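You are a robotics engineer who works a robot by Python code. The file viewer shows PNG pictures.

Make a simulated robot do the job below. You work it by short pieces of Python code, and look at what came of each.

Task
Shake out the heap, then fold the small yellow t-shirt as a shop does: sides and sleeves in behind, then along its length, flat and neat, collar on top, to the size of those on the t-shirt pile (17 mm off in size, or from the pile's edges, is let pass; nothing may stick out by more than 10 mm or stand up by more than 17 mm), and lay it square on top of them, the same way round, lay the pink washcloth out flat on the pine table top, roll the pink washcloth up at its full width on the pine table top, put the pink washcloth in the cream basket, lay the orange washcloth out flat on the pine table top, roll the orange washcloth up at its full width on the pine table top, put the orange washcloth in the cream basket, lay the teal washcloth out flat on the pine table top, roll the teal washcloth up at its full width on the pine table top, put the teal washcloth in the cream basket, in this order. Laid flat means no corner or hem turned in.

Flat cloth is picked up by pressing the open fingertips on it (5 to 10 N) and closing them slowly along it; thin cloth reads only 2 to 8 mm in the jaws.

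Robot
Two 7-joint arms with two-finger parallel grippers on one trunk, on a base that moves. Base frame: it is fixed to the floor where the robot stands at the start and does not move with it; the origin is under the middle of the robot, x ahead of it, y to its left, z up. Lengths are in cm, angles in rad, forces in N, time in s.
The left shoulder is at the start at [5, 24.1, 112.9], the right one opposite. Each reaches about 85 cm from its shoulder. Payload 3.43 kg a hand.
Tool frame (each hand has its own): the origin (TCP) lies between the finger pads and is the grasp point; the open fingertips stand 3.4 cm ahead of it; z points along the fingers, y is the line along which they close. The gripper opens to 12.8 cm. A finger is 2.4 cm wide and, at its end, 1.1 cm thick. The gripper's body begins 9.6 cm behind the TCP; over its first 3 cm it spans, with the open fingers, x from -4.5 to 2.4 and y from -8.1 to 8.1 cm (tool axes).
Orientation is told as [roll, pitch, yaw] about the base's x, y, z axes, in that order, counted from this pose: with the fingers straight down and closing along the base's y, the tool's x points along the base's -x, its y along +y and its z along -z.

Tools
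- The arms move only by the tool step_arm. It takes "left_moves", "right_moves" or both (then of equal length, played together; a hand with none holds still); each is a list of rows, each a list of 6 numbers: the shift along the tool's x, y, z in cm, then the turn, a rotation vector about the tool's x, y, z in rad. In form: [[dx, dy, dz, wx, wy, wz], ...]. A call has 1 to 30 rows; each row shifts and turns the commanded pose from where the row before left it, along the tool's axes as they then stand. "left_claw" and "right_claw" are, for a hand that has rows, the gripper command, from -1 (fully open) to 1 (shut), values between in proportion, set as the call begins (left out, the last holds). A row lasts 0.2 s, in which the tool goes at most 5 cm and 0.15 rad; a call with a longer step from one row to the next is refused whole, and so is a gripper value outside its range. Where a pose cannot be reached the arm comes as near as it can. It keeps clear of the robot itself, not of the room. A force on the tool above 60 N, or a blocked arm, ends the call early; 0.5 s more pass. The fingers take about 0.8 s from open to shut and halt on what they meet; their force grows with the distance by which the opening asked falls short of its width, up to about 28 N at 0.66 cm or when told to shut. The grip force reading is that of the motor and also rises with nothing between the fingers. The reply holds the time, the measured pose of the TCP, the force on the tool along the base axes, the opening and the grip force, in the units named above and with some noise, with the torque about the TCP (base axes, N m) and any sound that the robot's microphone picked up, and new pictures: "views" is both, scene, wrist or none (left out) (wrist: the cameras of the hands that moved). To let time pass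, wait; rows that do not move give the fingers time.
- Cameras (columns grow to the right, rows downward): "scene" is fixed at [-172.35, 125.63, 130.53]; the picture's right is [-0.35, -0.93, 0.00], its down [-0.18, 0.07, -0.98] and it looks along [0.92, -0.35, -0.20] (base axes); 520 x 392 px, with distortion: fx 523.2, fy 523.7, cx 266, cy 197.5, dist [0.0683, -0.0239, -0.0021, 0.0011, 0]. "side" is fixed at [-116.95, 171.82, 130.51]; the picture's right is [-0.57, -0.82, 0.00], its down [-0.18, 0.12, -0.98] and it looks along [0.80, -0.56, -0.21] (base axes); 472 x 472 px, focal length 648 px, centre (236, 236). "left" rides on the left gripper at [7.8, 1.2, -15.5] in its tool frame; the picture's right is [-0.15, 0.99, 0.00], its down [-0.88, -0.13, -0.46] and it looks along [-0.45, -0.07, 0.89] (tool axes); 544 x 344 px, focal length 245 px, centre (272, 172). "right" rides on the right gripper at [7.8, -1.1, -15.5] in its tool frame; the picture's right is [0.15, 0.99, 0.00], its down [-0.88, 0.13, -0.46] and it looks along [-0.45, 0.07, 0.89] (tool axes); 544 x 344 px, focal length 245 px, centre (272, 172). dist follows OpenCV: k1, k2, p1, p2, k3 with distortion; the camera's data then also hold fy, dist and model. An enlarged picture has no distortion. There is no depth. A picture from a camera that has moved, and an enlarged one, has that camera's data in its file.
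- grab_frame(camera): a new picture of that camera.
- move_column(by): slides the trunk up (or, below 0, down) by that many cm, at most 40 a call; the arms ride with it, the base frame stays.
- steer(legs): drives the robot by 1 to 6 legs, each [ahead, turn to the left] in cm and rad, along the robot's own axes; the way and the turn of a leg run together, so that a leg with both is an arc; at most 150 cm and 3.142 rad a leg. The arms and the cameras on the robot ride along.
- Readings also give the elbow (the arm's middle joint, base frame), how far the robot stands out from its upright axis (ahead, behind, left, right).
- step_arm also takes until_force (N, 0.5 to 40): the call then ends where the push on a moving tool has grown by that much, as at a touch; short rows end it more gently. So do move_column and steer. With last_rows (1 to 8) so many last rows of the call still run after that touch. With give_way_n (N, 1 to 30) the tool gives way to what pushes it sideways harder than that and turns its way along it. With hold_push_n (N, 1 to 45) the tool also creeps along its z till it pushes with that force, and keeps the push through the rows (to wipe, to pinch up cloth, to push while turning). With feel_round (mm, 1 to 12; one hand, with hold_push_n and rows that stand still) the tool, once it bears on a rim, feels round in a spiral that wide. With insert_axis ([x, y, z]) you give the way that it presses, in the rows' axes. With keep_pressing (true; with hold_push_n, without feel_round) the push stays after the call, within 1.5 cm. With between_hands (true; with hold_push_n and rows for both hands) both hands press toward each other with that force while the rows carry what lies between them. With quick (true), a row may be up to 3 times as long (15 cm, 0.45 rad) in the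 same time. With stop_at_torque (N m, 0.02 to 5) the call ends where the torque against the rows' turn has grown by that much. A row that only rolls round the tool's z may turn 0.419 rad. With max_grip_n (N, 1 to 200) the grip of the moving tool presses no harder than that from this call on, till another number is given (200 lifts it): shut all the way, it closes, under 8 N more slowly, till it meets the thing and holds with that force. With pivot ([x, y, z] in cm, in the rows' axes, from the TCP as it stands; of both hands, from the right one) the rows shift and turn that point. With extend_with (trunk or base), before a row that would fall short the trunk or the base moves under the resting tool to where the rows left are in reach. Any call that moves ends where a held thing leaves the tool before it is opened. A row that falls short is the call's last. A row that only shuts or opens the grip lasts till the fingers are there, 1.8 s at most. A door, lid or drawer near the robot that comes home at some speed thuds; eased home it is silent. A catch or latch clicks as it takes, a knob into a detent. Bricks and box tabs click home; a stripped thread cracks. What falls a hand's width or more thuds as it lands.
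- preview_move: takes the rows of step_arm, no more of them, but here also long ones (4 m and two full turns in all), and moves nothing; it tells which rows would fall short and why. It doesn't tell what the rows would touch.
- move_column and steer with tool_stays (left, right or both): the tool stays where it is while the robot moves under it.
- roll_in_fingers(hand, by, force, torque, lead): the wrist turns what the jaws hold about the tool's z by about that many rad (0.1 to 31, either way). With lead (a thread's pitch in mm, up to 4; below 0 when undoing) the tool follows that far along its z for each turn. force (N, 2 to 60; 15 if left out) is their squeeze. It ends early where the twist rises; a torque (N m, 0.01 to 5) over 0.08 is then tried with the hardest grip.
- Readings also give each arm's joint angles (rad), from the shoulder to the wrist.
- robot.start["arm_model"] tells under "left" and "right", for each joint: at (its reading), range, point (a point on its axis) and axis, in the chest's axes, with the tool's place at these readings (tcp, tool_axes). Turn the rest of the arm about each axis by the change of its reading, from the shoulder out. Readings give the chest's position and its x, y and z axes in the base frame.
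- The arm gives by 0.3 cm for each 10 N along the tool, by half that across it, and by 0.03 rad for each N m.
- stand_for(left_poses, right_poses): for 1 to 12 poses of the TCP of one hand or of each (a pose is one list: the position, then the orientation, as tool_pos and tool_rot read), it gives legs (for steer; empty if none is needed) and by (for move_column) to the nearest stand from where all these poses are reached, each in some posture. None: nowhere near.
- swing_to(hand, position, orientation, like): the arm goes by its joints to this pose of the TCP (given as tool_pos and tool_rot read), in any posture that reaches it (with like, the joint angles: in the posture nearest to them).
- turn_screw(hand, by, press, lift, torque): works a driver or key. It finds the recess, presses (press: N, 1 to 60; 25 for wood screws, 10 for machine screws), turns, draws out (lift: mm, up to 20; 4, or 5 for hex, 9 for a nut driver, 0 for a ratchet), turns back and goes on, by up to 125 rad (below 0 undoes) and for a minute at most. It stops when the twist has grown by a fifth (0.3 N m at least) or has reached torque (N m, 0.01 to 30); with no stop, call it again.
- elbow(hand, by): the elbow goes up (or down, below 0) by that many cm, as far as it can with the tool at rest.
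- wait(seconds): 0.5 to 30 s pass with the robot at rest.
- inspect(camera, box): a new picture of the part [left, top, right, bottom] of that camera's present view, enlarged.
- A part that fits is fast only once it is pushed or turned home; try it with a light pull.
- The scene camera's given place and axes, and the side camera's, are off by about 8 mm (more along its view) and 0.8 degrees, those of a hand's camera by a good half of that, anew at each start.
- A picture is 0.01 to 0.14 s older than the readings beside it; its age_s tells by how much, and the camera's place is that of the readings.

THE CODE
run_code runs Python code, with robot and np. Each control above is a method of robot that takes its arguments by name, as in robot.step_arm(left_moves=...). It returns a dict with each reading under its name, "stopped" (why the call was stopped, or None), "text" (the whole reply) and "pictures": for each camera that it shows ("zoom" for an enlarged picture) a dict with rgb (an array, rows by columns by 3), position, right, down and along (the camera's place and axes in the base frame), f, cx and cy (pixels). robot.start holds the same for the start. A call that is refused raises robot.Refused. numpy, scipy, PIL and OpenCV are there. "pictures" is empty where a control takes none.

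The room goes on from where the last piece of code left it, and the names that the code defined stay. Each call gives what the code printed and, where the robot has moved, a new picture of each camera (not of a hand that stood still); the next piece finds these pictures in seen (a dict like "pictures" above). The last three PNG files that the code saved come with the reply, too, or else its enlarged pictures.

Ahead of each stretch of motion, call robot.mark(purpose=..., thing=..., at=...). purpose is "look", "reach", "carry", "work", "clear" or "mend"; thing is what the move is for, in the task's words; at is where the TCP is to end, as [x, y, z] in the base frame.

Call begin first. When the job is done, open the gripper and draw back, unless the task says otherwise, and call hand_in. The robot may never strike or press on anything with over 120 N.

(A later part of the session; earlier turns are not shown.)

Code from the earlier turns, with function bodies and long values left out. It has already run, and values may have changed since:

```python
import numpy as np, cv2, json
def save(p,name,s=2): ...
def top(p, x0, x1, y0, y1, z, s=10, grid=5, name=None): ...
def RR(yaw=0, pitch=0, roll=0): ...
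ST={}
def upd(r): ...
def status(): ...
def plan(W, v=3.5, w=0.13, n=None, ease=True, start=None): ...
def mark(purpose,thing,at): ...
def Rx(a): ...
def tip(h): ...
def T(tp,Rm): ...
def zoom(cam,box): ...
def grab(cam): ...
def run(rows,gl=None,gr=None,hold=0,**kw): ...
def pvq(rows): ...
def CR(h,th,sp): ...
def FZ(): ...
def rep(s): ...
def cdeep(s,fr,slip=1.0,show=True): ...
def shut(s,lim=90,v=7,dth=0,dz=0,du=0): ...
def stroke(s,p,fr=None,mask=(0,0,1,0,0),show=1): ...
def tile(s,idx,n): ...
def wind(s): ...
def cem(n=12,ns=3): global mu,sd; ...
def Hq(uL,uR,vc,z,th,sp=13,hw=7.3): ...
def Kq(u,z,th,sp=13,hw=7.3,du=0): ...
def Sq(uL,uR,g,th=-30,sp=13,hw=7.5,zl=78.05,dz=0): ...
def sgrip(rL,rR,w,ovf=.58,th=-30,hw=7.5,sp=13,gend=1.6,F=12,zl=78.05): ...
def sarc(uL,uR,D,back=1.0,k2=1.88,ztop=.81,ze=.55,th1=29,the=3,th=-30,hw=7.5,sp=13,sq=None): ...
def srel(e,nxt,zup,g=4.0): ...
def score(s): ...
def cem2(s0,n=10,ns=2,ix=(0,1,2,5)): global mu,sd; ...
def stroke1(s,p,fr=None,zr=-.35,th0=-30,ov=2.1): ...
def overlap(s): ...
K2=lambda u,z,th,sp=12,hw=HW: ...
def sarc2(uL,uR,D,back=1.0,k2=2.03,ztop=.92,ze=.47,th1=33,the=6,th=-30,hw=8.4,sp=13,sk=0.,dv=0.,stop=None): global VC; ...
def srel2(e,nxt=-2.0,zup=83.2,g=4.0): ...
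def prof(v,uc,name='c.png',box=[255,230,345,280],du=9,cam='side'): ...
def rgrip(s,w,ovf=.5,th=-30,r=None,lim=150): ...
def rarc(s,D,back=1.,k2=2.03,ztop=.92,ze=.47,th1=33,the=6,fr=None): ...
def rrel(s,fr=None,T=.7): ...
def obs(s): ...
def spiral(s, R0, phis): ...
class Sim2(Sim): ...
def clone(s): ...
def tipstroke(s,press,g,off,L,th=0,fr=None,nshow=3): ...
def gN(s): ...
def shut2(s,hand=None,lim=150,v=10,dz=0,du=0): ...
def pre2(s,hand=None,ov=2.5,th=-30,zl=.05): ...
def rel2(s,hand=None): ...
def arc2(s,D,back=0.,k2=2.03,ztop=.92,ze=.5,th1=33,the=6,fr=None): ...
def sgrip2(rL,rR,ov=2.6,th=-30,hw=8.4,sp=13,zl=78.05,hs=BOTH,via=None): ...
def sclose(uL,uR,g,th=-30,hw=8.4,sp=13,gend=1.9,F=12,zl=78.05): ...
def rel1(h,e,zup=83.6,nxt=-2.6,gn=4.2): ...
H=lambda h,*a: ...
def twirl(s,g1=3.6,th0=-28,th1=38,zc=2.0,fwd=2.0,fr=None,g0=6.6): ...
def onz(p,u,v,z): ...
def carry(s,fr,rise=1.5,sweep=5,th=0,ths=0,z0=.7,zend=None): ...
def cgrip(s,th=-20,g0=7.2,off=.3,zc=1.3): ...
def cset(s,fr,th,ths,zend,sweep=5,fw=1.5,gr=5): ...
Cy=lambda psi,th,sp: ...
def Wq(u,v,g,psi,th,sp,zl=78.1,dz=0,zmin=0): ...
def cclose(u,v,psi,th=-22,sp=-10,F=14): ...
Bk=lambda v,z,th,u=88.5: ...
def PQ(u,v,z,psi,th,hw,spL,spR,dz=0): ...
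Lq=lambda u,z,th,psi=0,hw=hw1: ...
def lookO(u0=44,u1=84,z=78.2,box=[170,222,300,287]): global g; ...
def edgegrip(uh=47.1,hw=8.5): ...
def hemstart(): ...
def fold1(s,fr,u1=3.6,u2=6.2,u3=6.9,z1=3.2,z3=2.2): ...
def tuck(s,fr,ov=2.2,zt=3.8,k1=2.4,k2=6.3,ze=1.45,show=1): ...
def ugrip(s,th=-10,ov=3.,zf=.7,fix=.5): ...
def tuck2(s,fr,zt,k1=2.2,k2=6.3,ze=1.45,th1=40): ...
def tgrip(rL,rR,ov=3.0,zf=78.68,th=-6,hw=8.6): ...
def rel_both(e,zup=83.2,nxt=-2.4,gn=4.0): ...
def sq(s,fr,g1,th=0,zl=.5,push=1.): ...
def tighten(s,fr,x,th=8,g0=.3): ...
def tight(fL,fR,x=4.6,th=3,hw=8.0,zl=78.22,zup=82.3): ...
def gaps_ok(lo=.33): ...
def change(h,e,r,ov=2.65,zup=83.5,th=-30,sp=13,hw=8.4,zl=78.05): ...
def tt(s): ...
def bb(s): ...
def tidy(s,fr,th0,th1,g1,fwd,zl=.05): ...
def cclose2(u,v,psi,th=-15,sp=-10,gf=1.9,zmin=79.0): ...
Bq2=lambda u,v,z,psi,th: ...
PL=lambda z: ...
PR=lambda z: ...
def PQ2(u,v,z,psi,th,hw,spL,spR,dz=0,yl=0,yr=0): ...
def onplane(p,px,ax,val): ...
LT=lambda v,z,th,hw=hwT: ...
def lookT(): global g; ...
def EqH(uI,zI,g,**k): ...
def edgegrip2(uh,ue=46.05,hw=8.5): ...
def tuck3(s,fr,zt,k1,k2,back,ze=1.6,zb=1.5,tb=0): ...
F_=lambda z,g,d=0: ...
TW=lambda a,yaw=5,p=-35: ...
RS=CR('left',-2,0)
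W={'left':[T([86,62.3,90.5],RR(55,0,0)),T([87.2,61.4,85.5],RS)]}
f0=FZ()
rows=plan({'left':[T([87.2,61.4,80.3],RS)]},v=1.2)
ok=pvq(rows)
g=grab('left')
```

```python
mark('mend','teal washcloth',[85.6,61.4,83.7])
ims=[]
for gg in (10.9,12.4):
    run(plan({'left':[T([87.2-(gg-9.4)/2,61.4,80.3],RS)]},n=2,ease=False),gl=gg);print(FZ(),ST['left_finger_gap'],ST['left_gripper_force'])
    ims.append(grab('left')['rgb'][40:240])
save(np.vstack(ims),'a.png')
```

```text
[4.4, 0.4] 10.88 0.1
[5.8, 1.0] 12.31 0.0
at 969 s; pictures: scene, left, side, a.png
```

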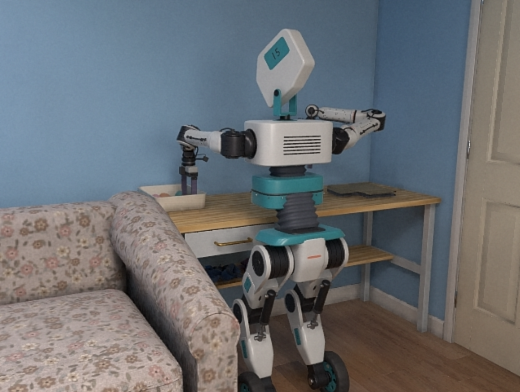

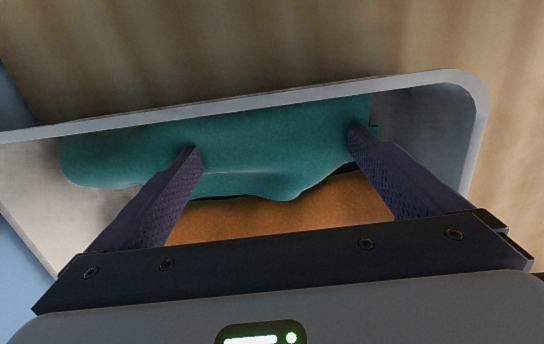

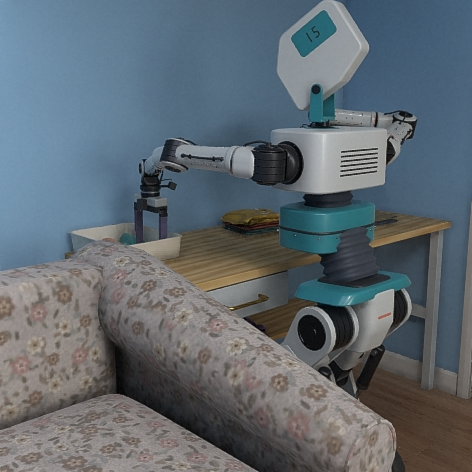

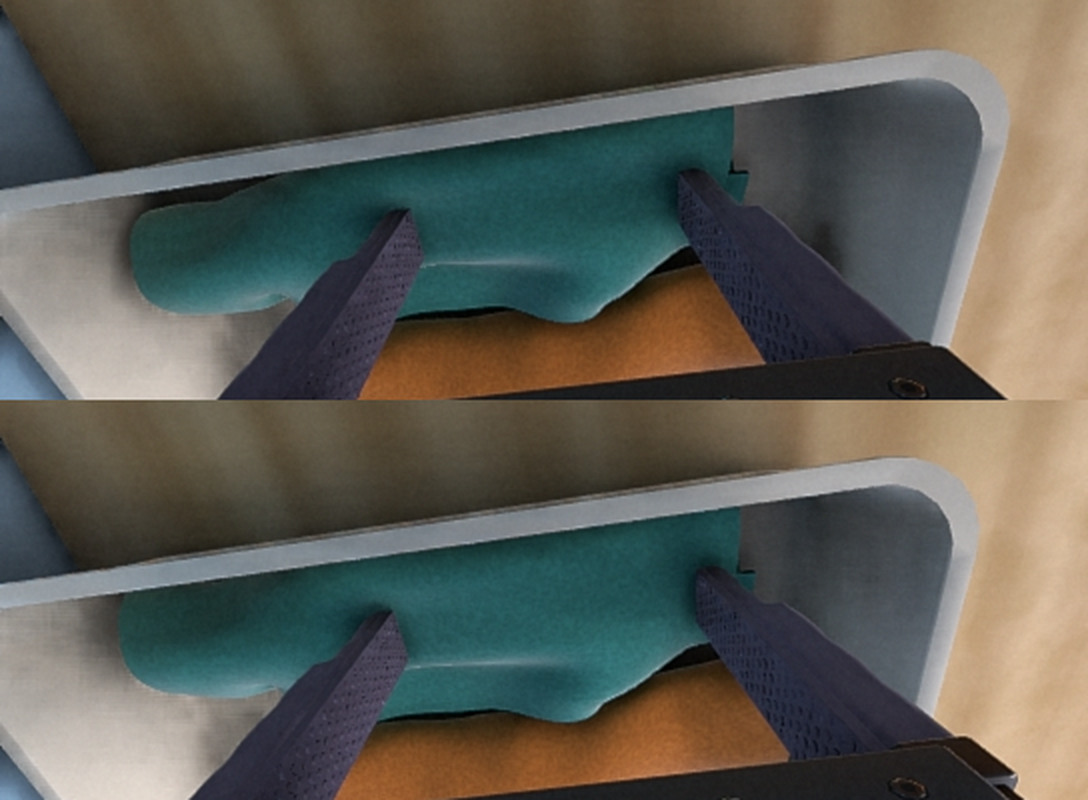

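```python
mark('clear','teal washcloth',[84,64,99])
W={'left':[T([85.7,61.4,84.5],RS),T([85.3,62.5,91],CR('left',-3,1)),T([85,66,96],CR('left',-4,2))]}
rows=plan(W,v=2.6);ok=pvq(rows);print(ok);assert ok=='OK';run(rows,gl=12.4)
g=grab('left');save(g,'a.png');top(g,70,108,54,84,81.5,s=22,grid=2,name='b.png');print(g['position']);save(zoom('side',[60,205,190,275]),'c.png')
```

```text
OK
[ 82.58  59.26 114.94]
at 971 s; pictures: scene, left, side, a.png, b.png, c.png
```

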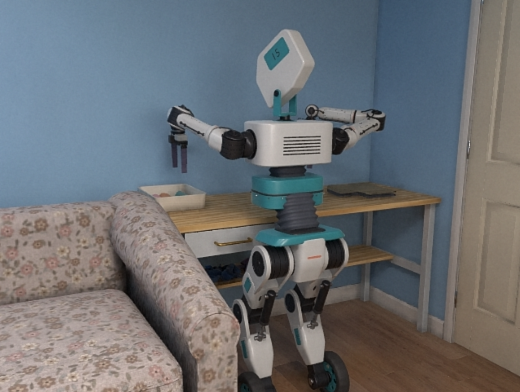

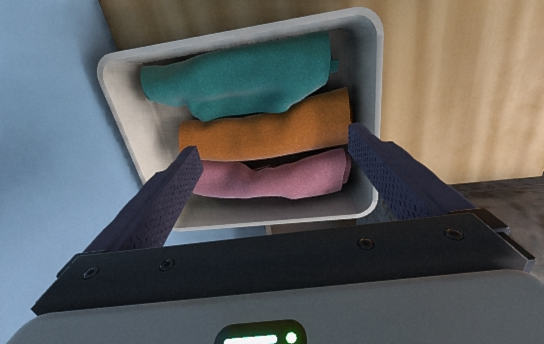

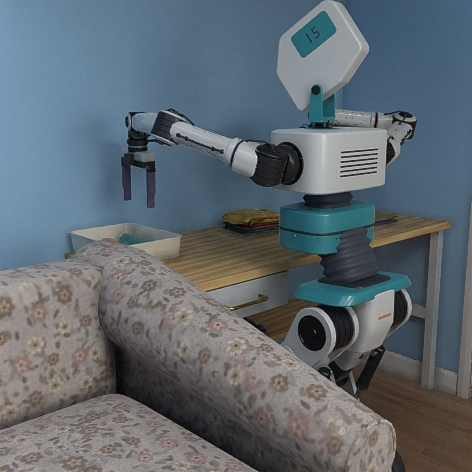

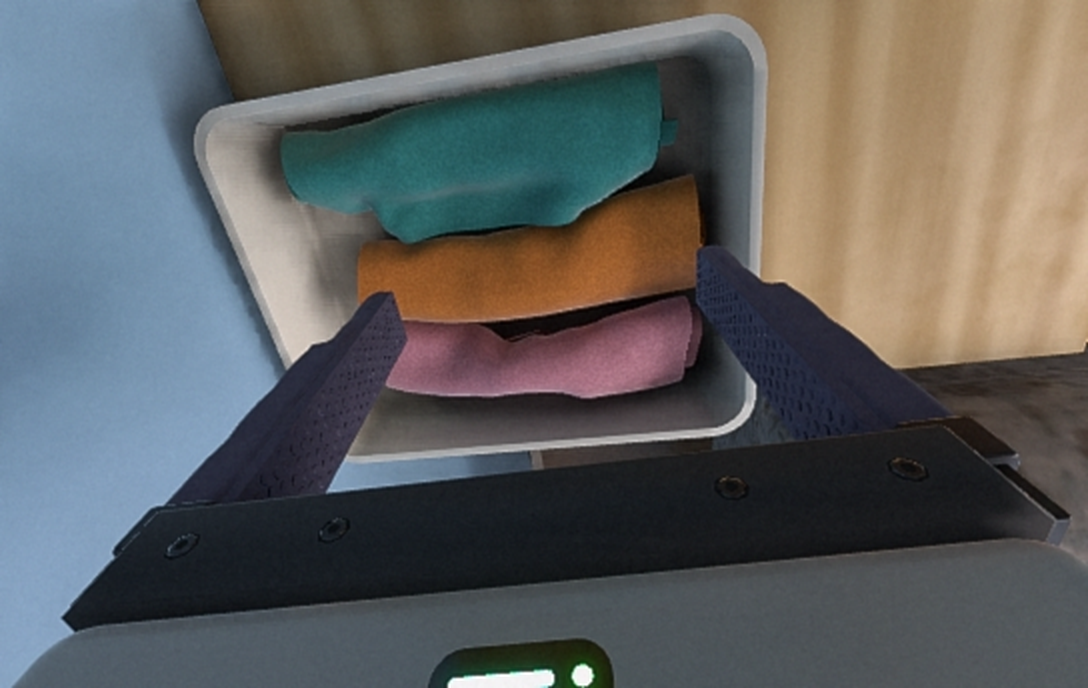

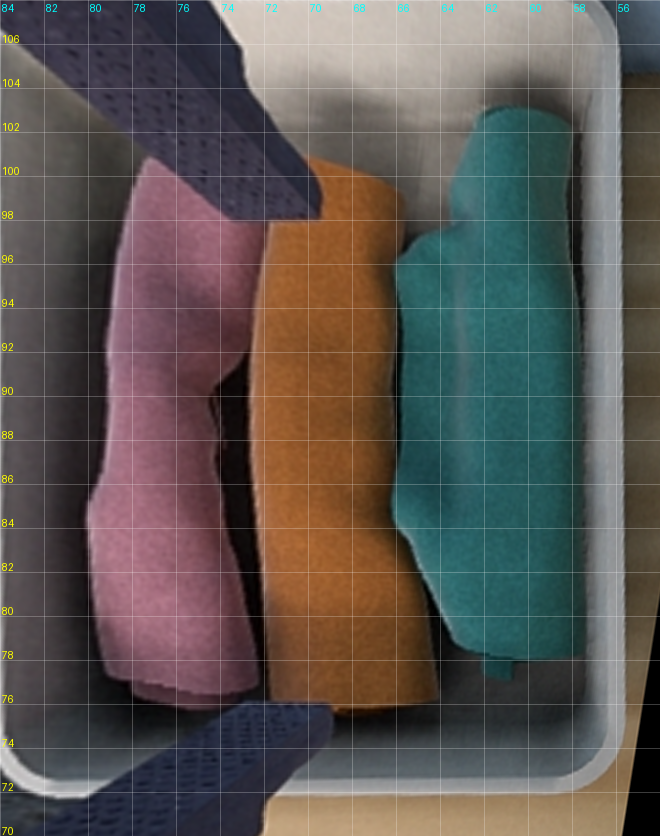

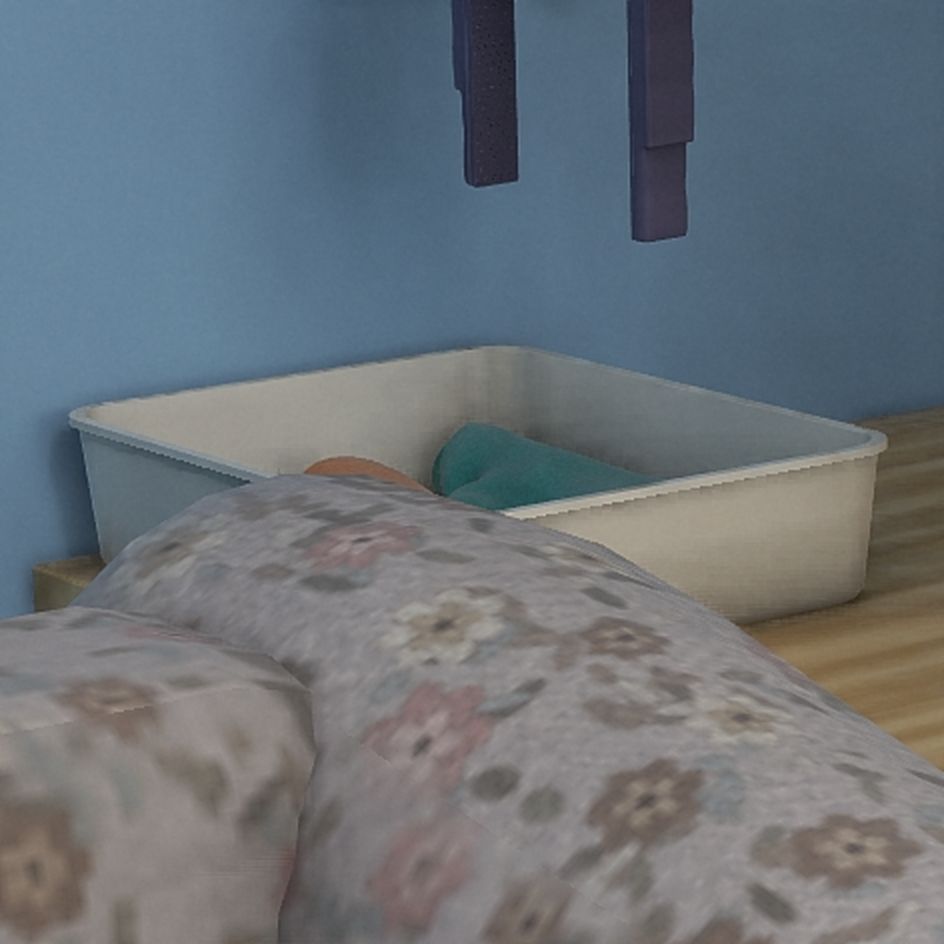

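```python
gEnd=g
mark('clear','teal washcloth',[61,65,101.5])
rows=plan({'left':[T([74,66,98],CR('left',-4,4)),T([61,64.5,98],CR('left',-3,7))]},v=3.4);ok=pvq(rows);print(ok);assert ok=='OK';run(rows,gl=12.4)
upd(robot.wait(seconds=1.0));status()
zr=zoom('right',[370,80,544,270]);save(zr,'a.png',2)
save(zoom('side',[205,195,295,245]),'b.png')
gl_=grab('left');save(zoom('left',[0,20,220,240]),'c.png',2)
```

```text
OK
left p [ 60.82  64.88 101.34] ypr [89.4  6.8 -3.1] gap 12.39 gf 0.1 F [-0.1 -1.5  0.2] q [2.279, 1.049, -2.004, 2.054, -1.155, 1.464, -0.649] elb [ 40.  91. 123.]
right p [ 58.55  11.49 100.89] ypr [-90.1   7.9   0.2] gap 8.0 gf 0.0 F [ 0.1 -0.2  1. ] q [2.299, 1.227, -2.009, 2.079, -1.155, 1.576, -0.744] elb [ 37. -12. 120.]
t 974.0 stopped None chest [ 21.89  40.37 112.89]
at 974 s; pictures: scene, left, side, a.png, b.png, c.png
```

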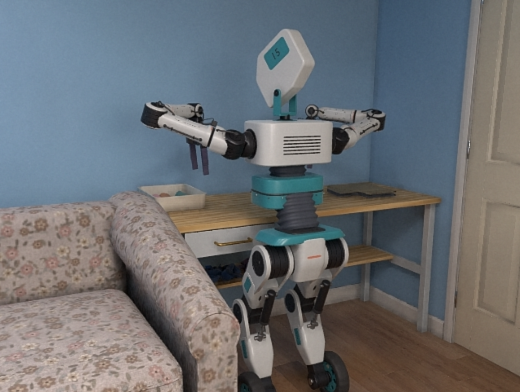

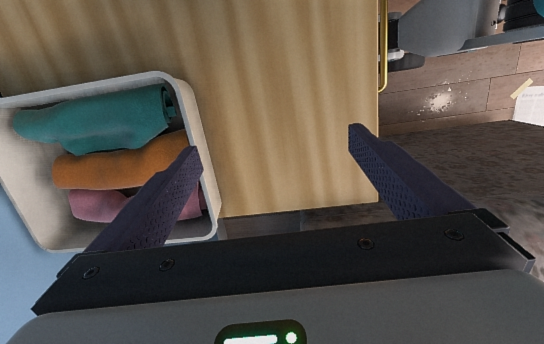

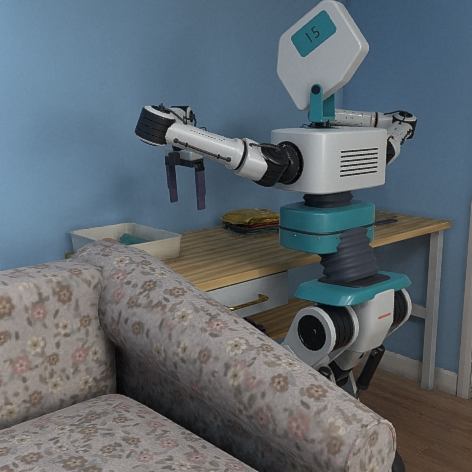

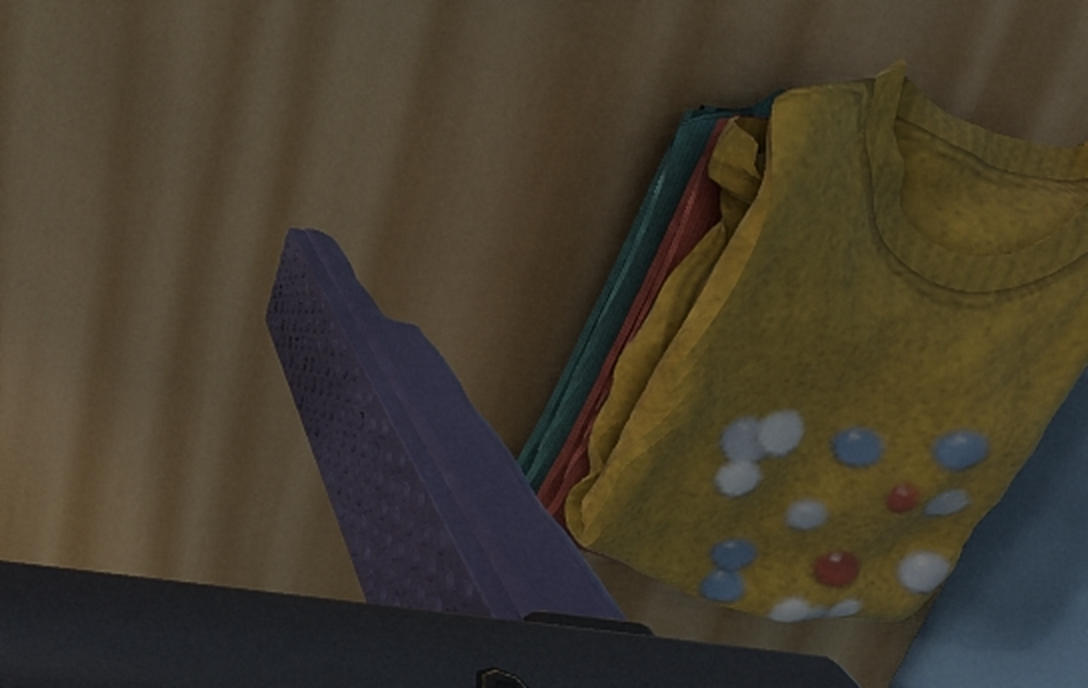

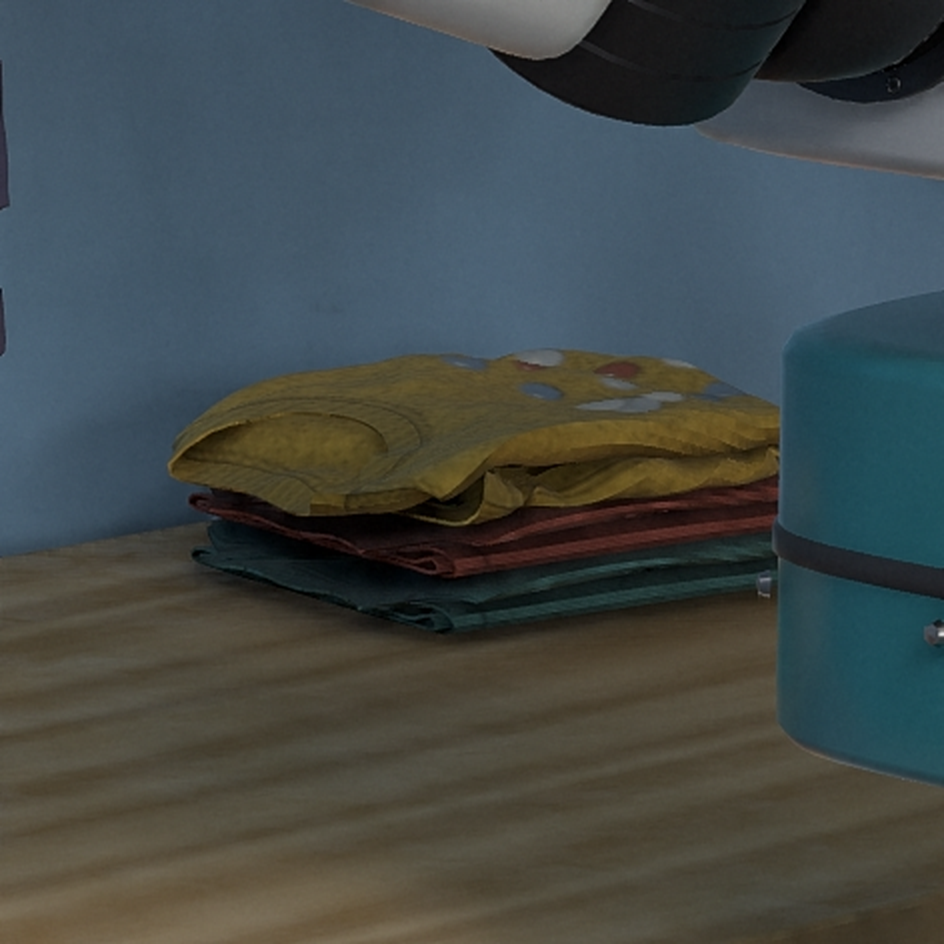

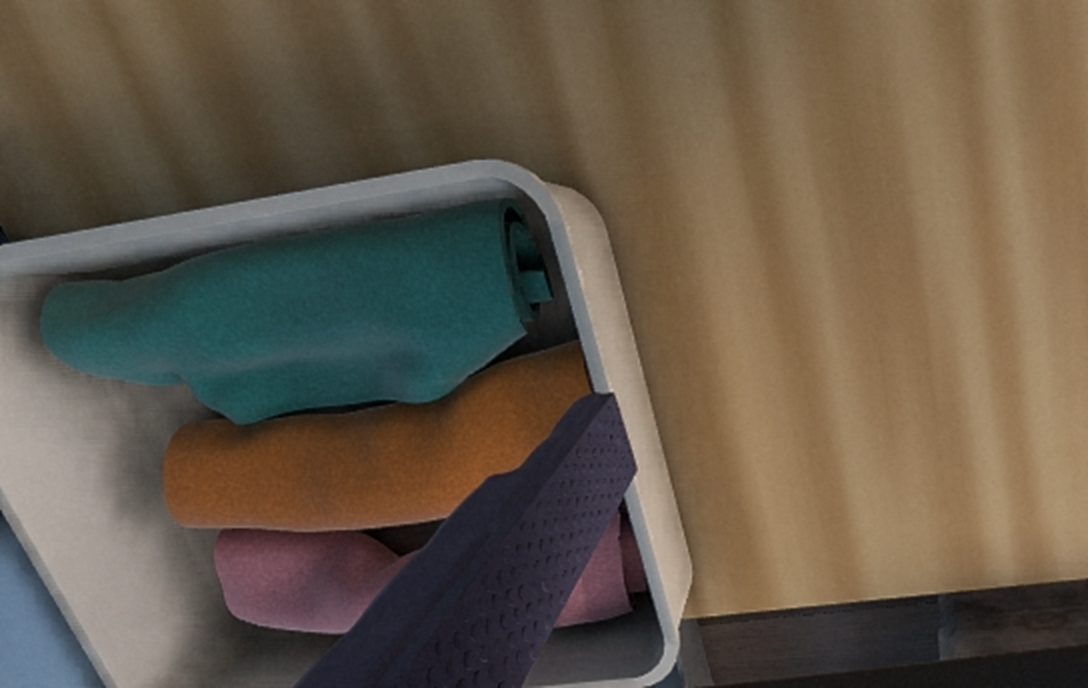

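Request:
hand_in()

```text
Handed in.
```

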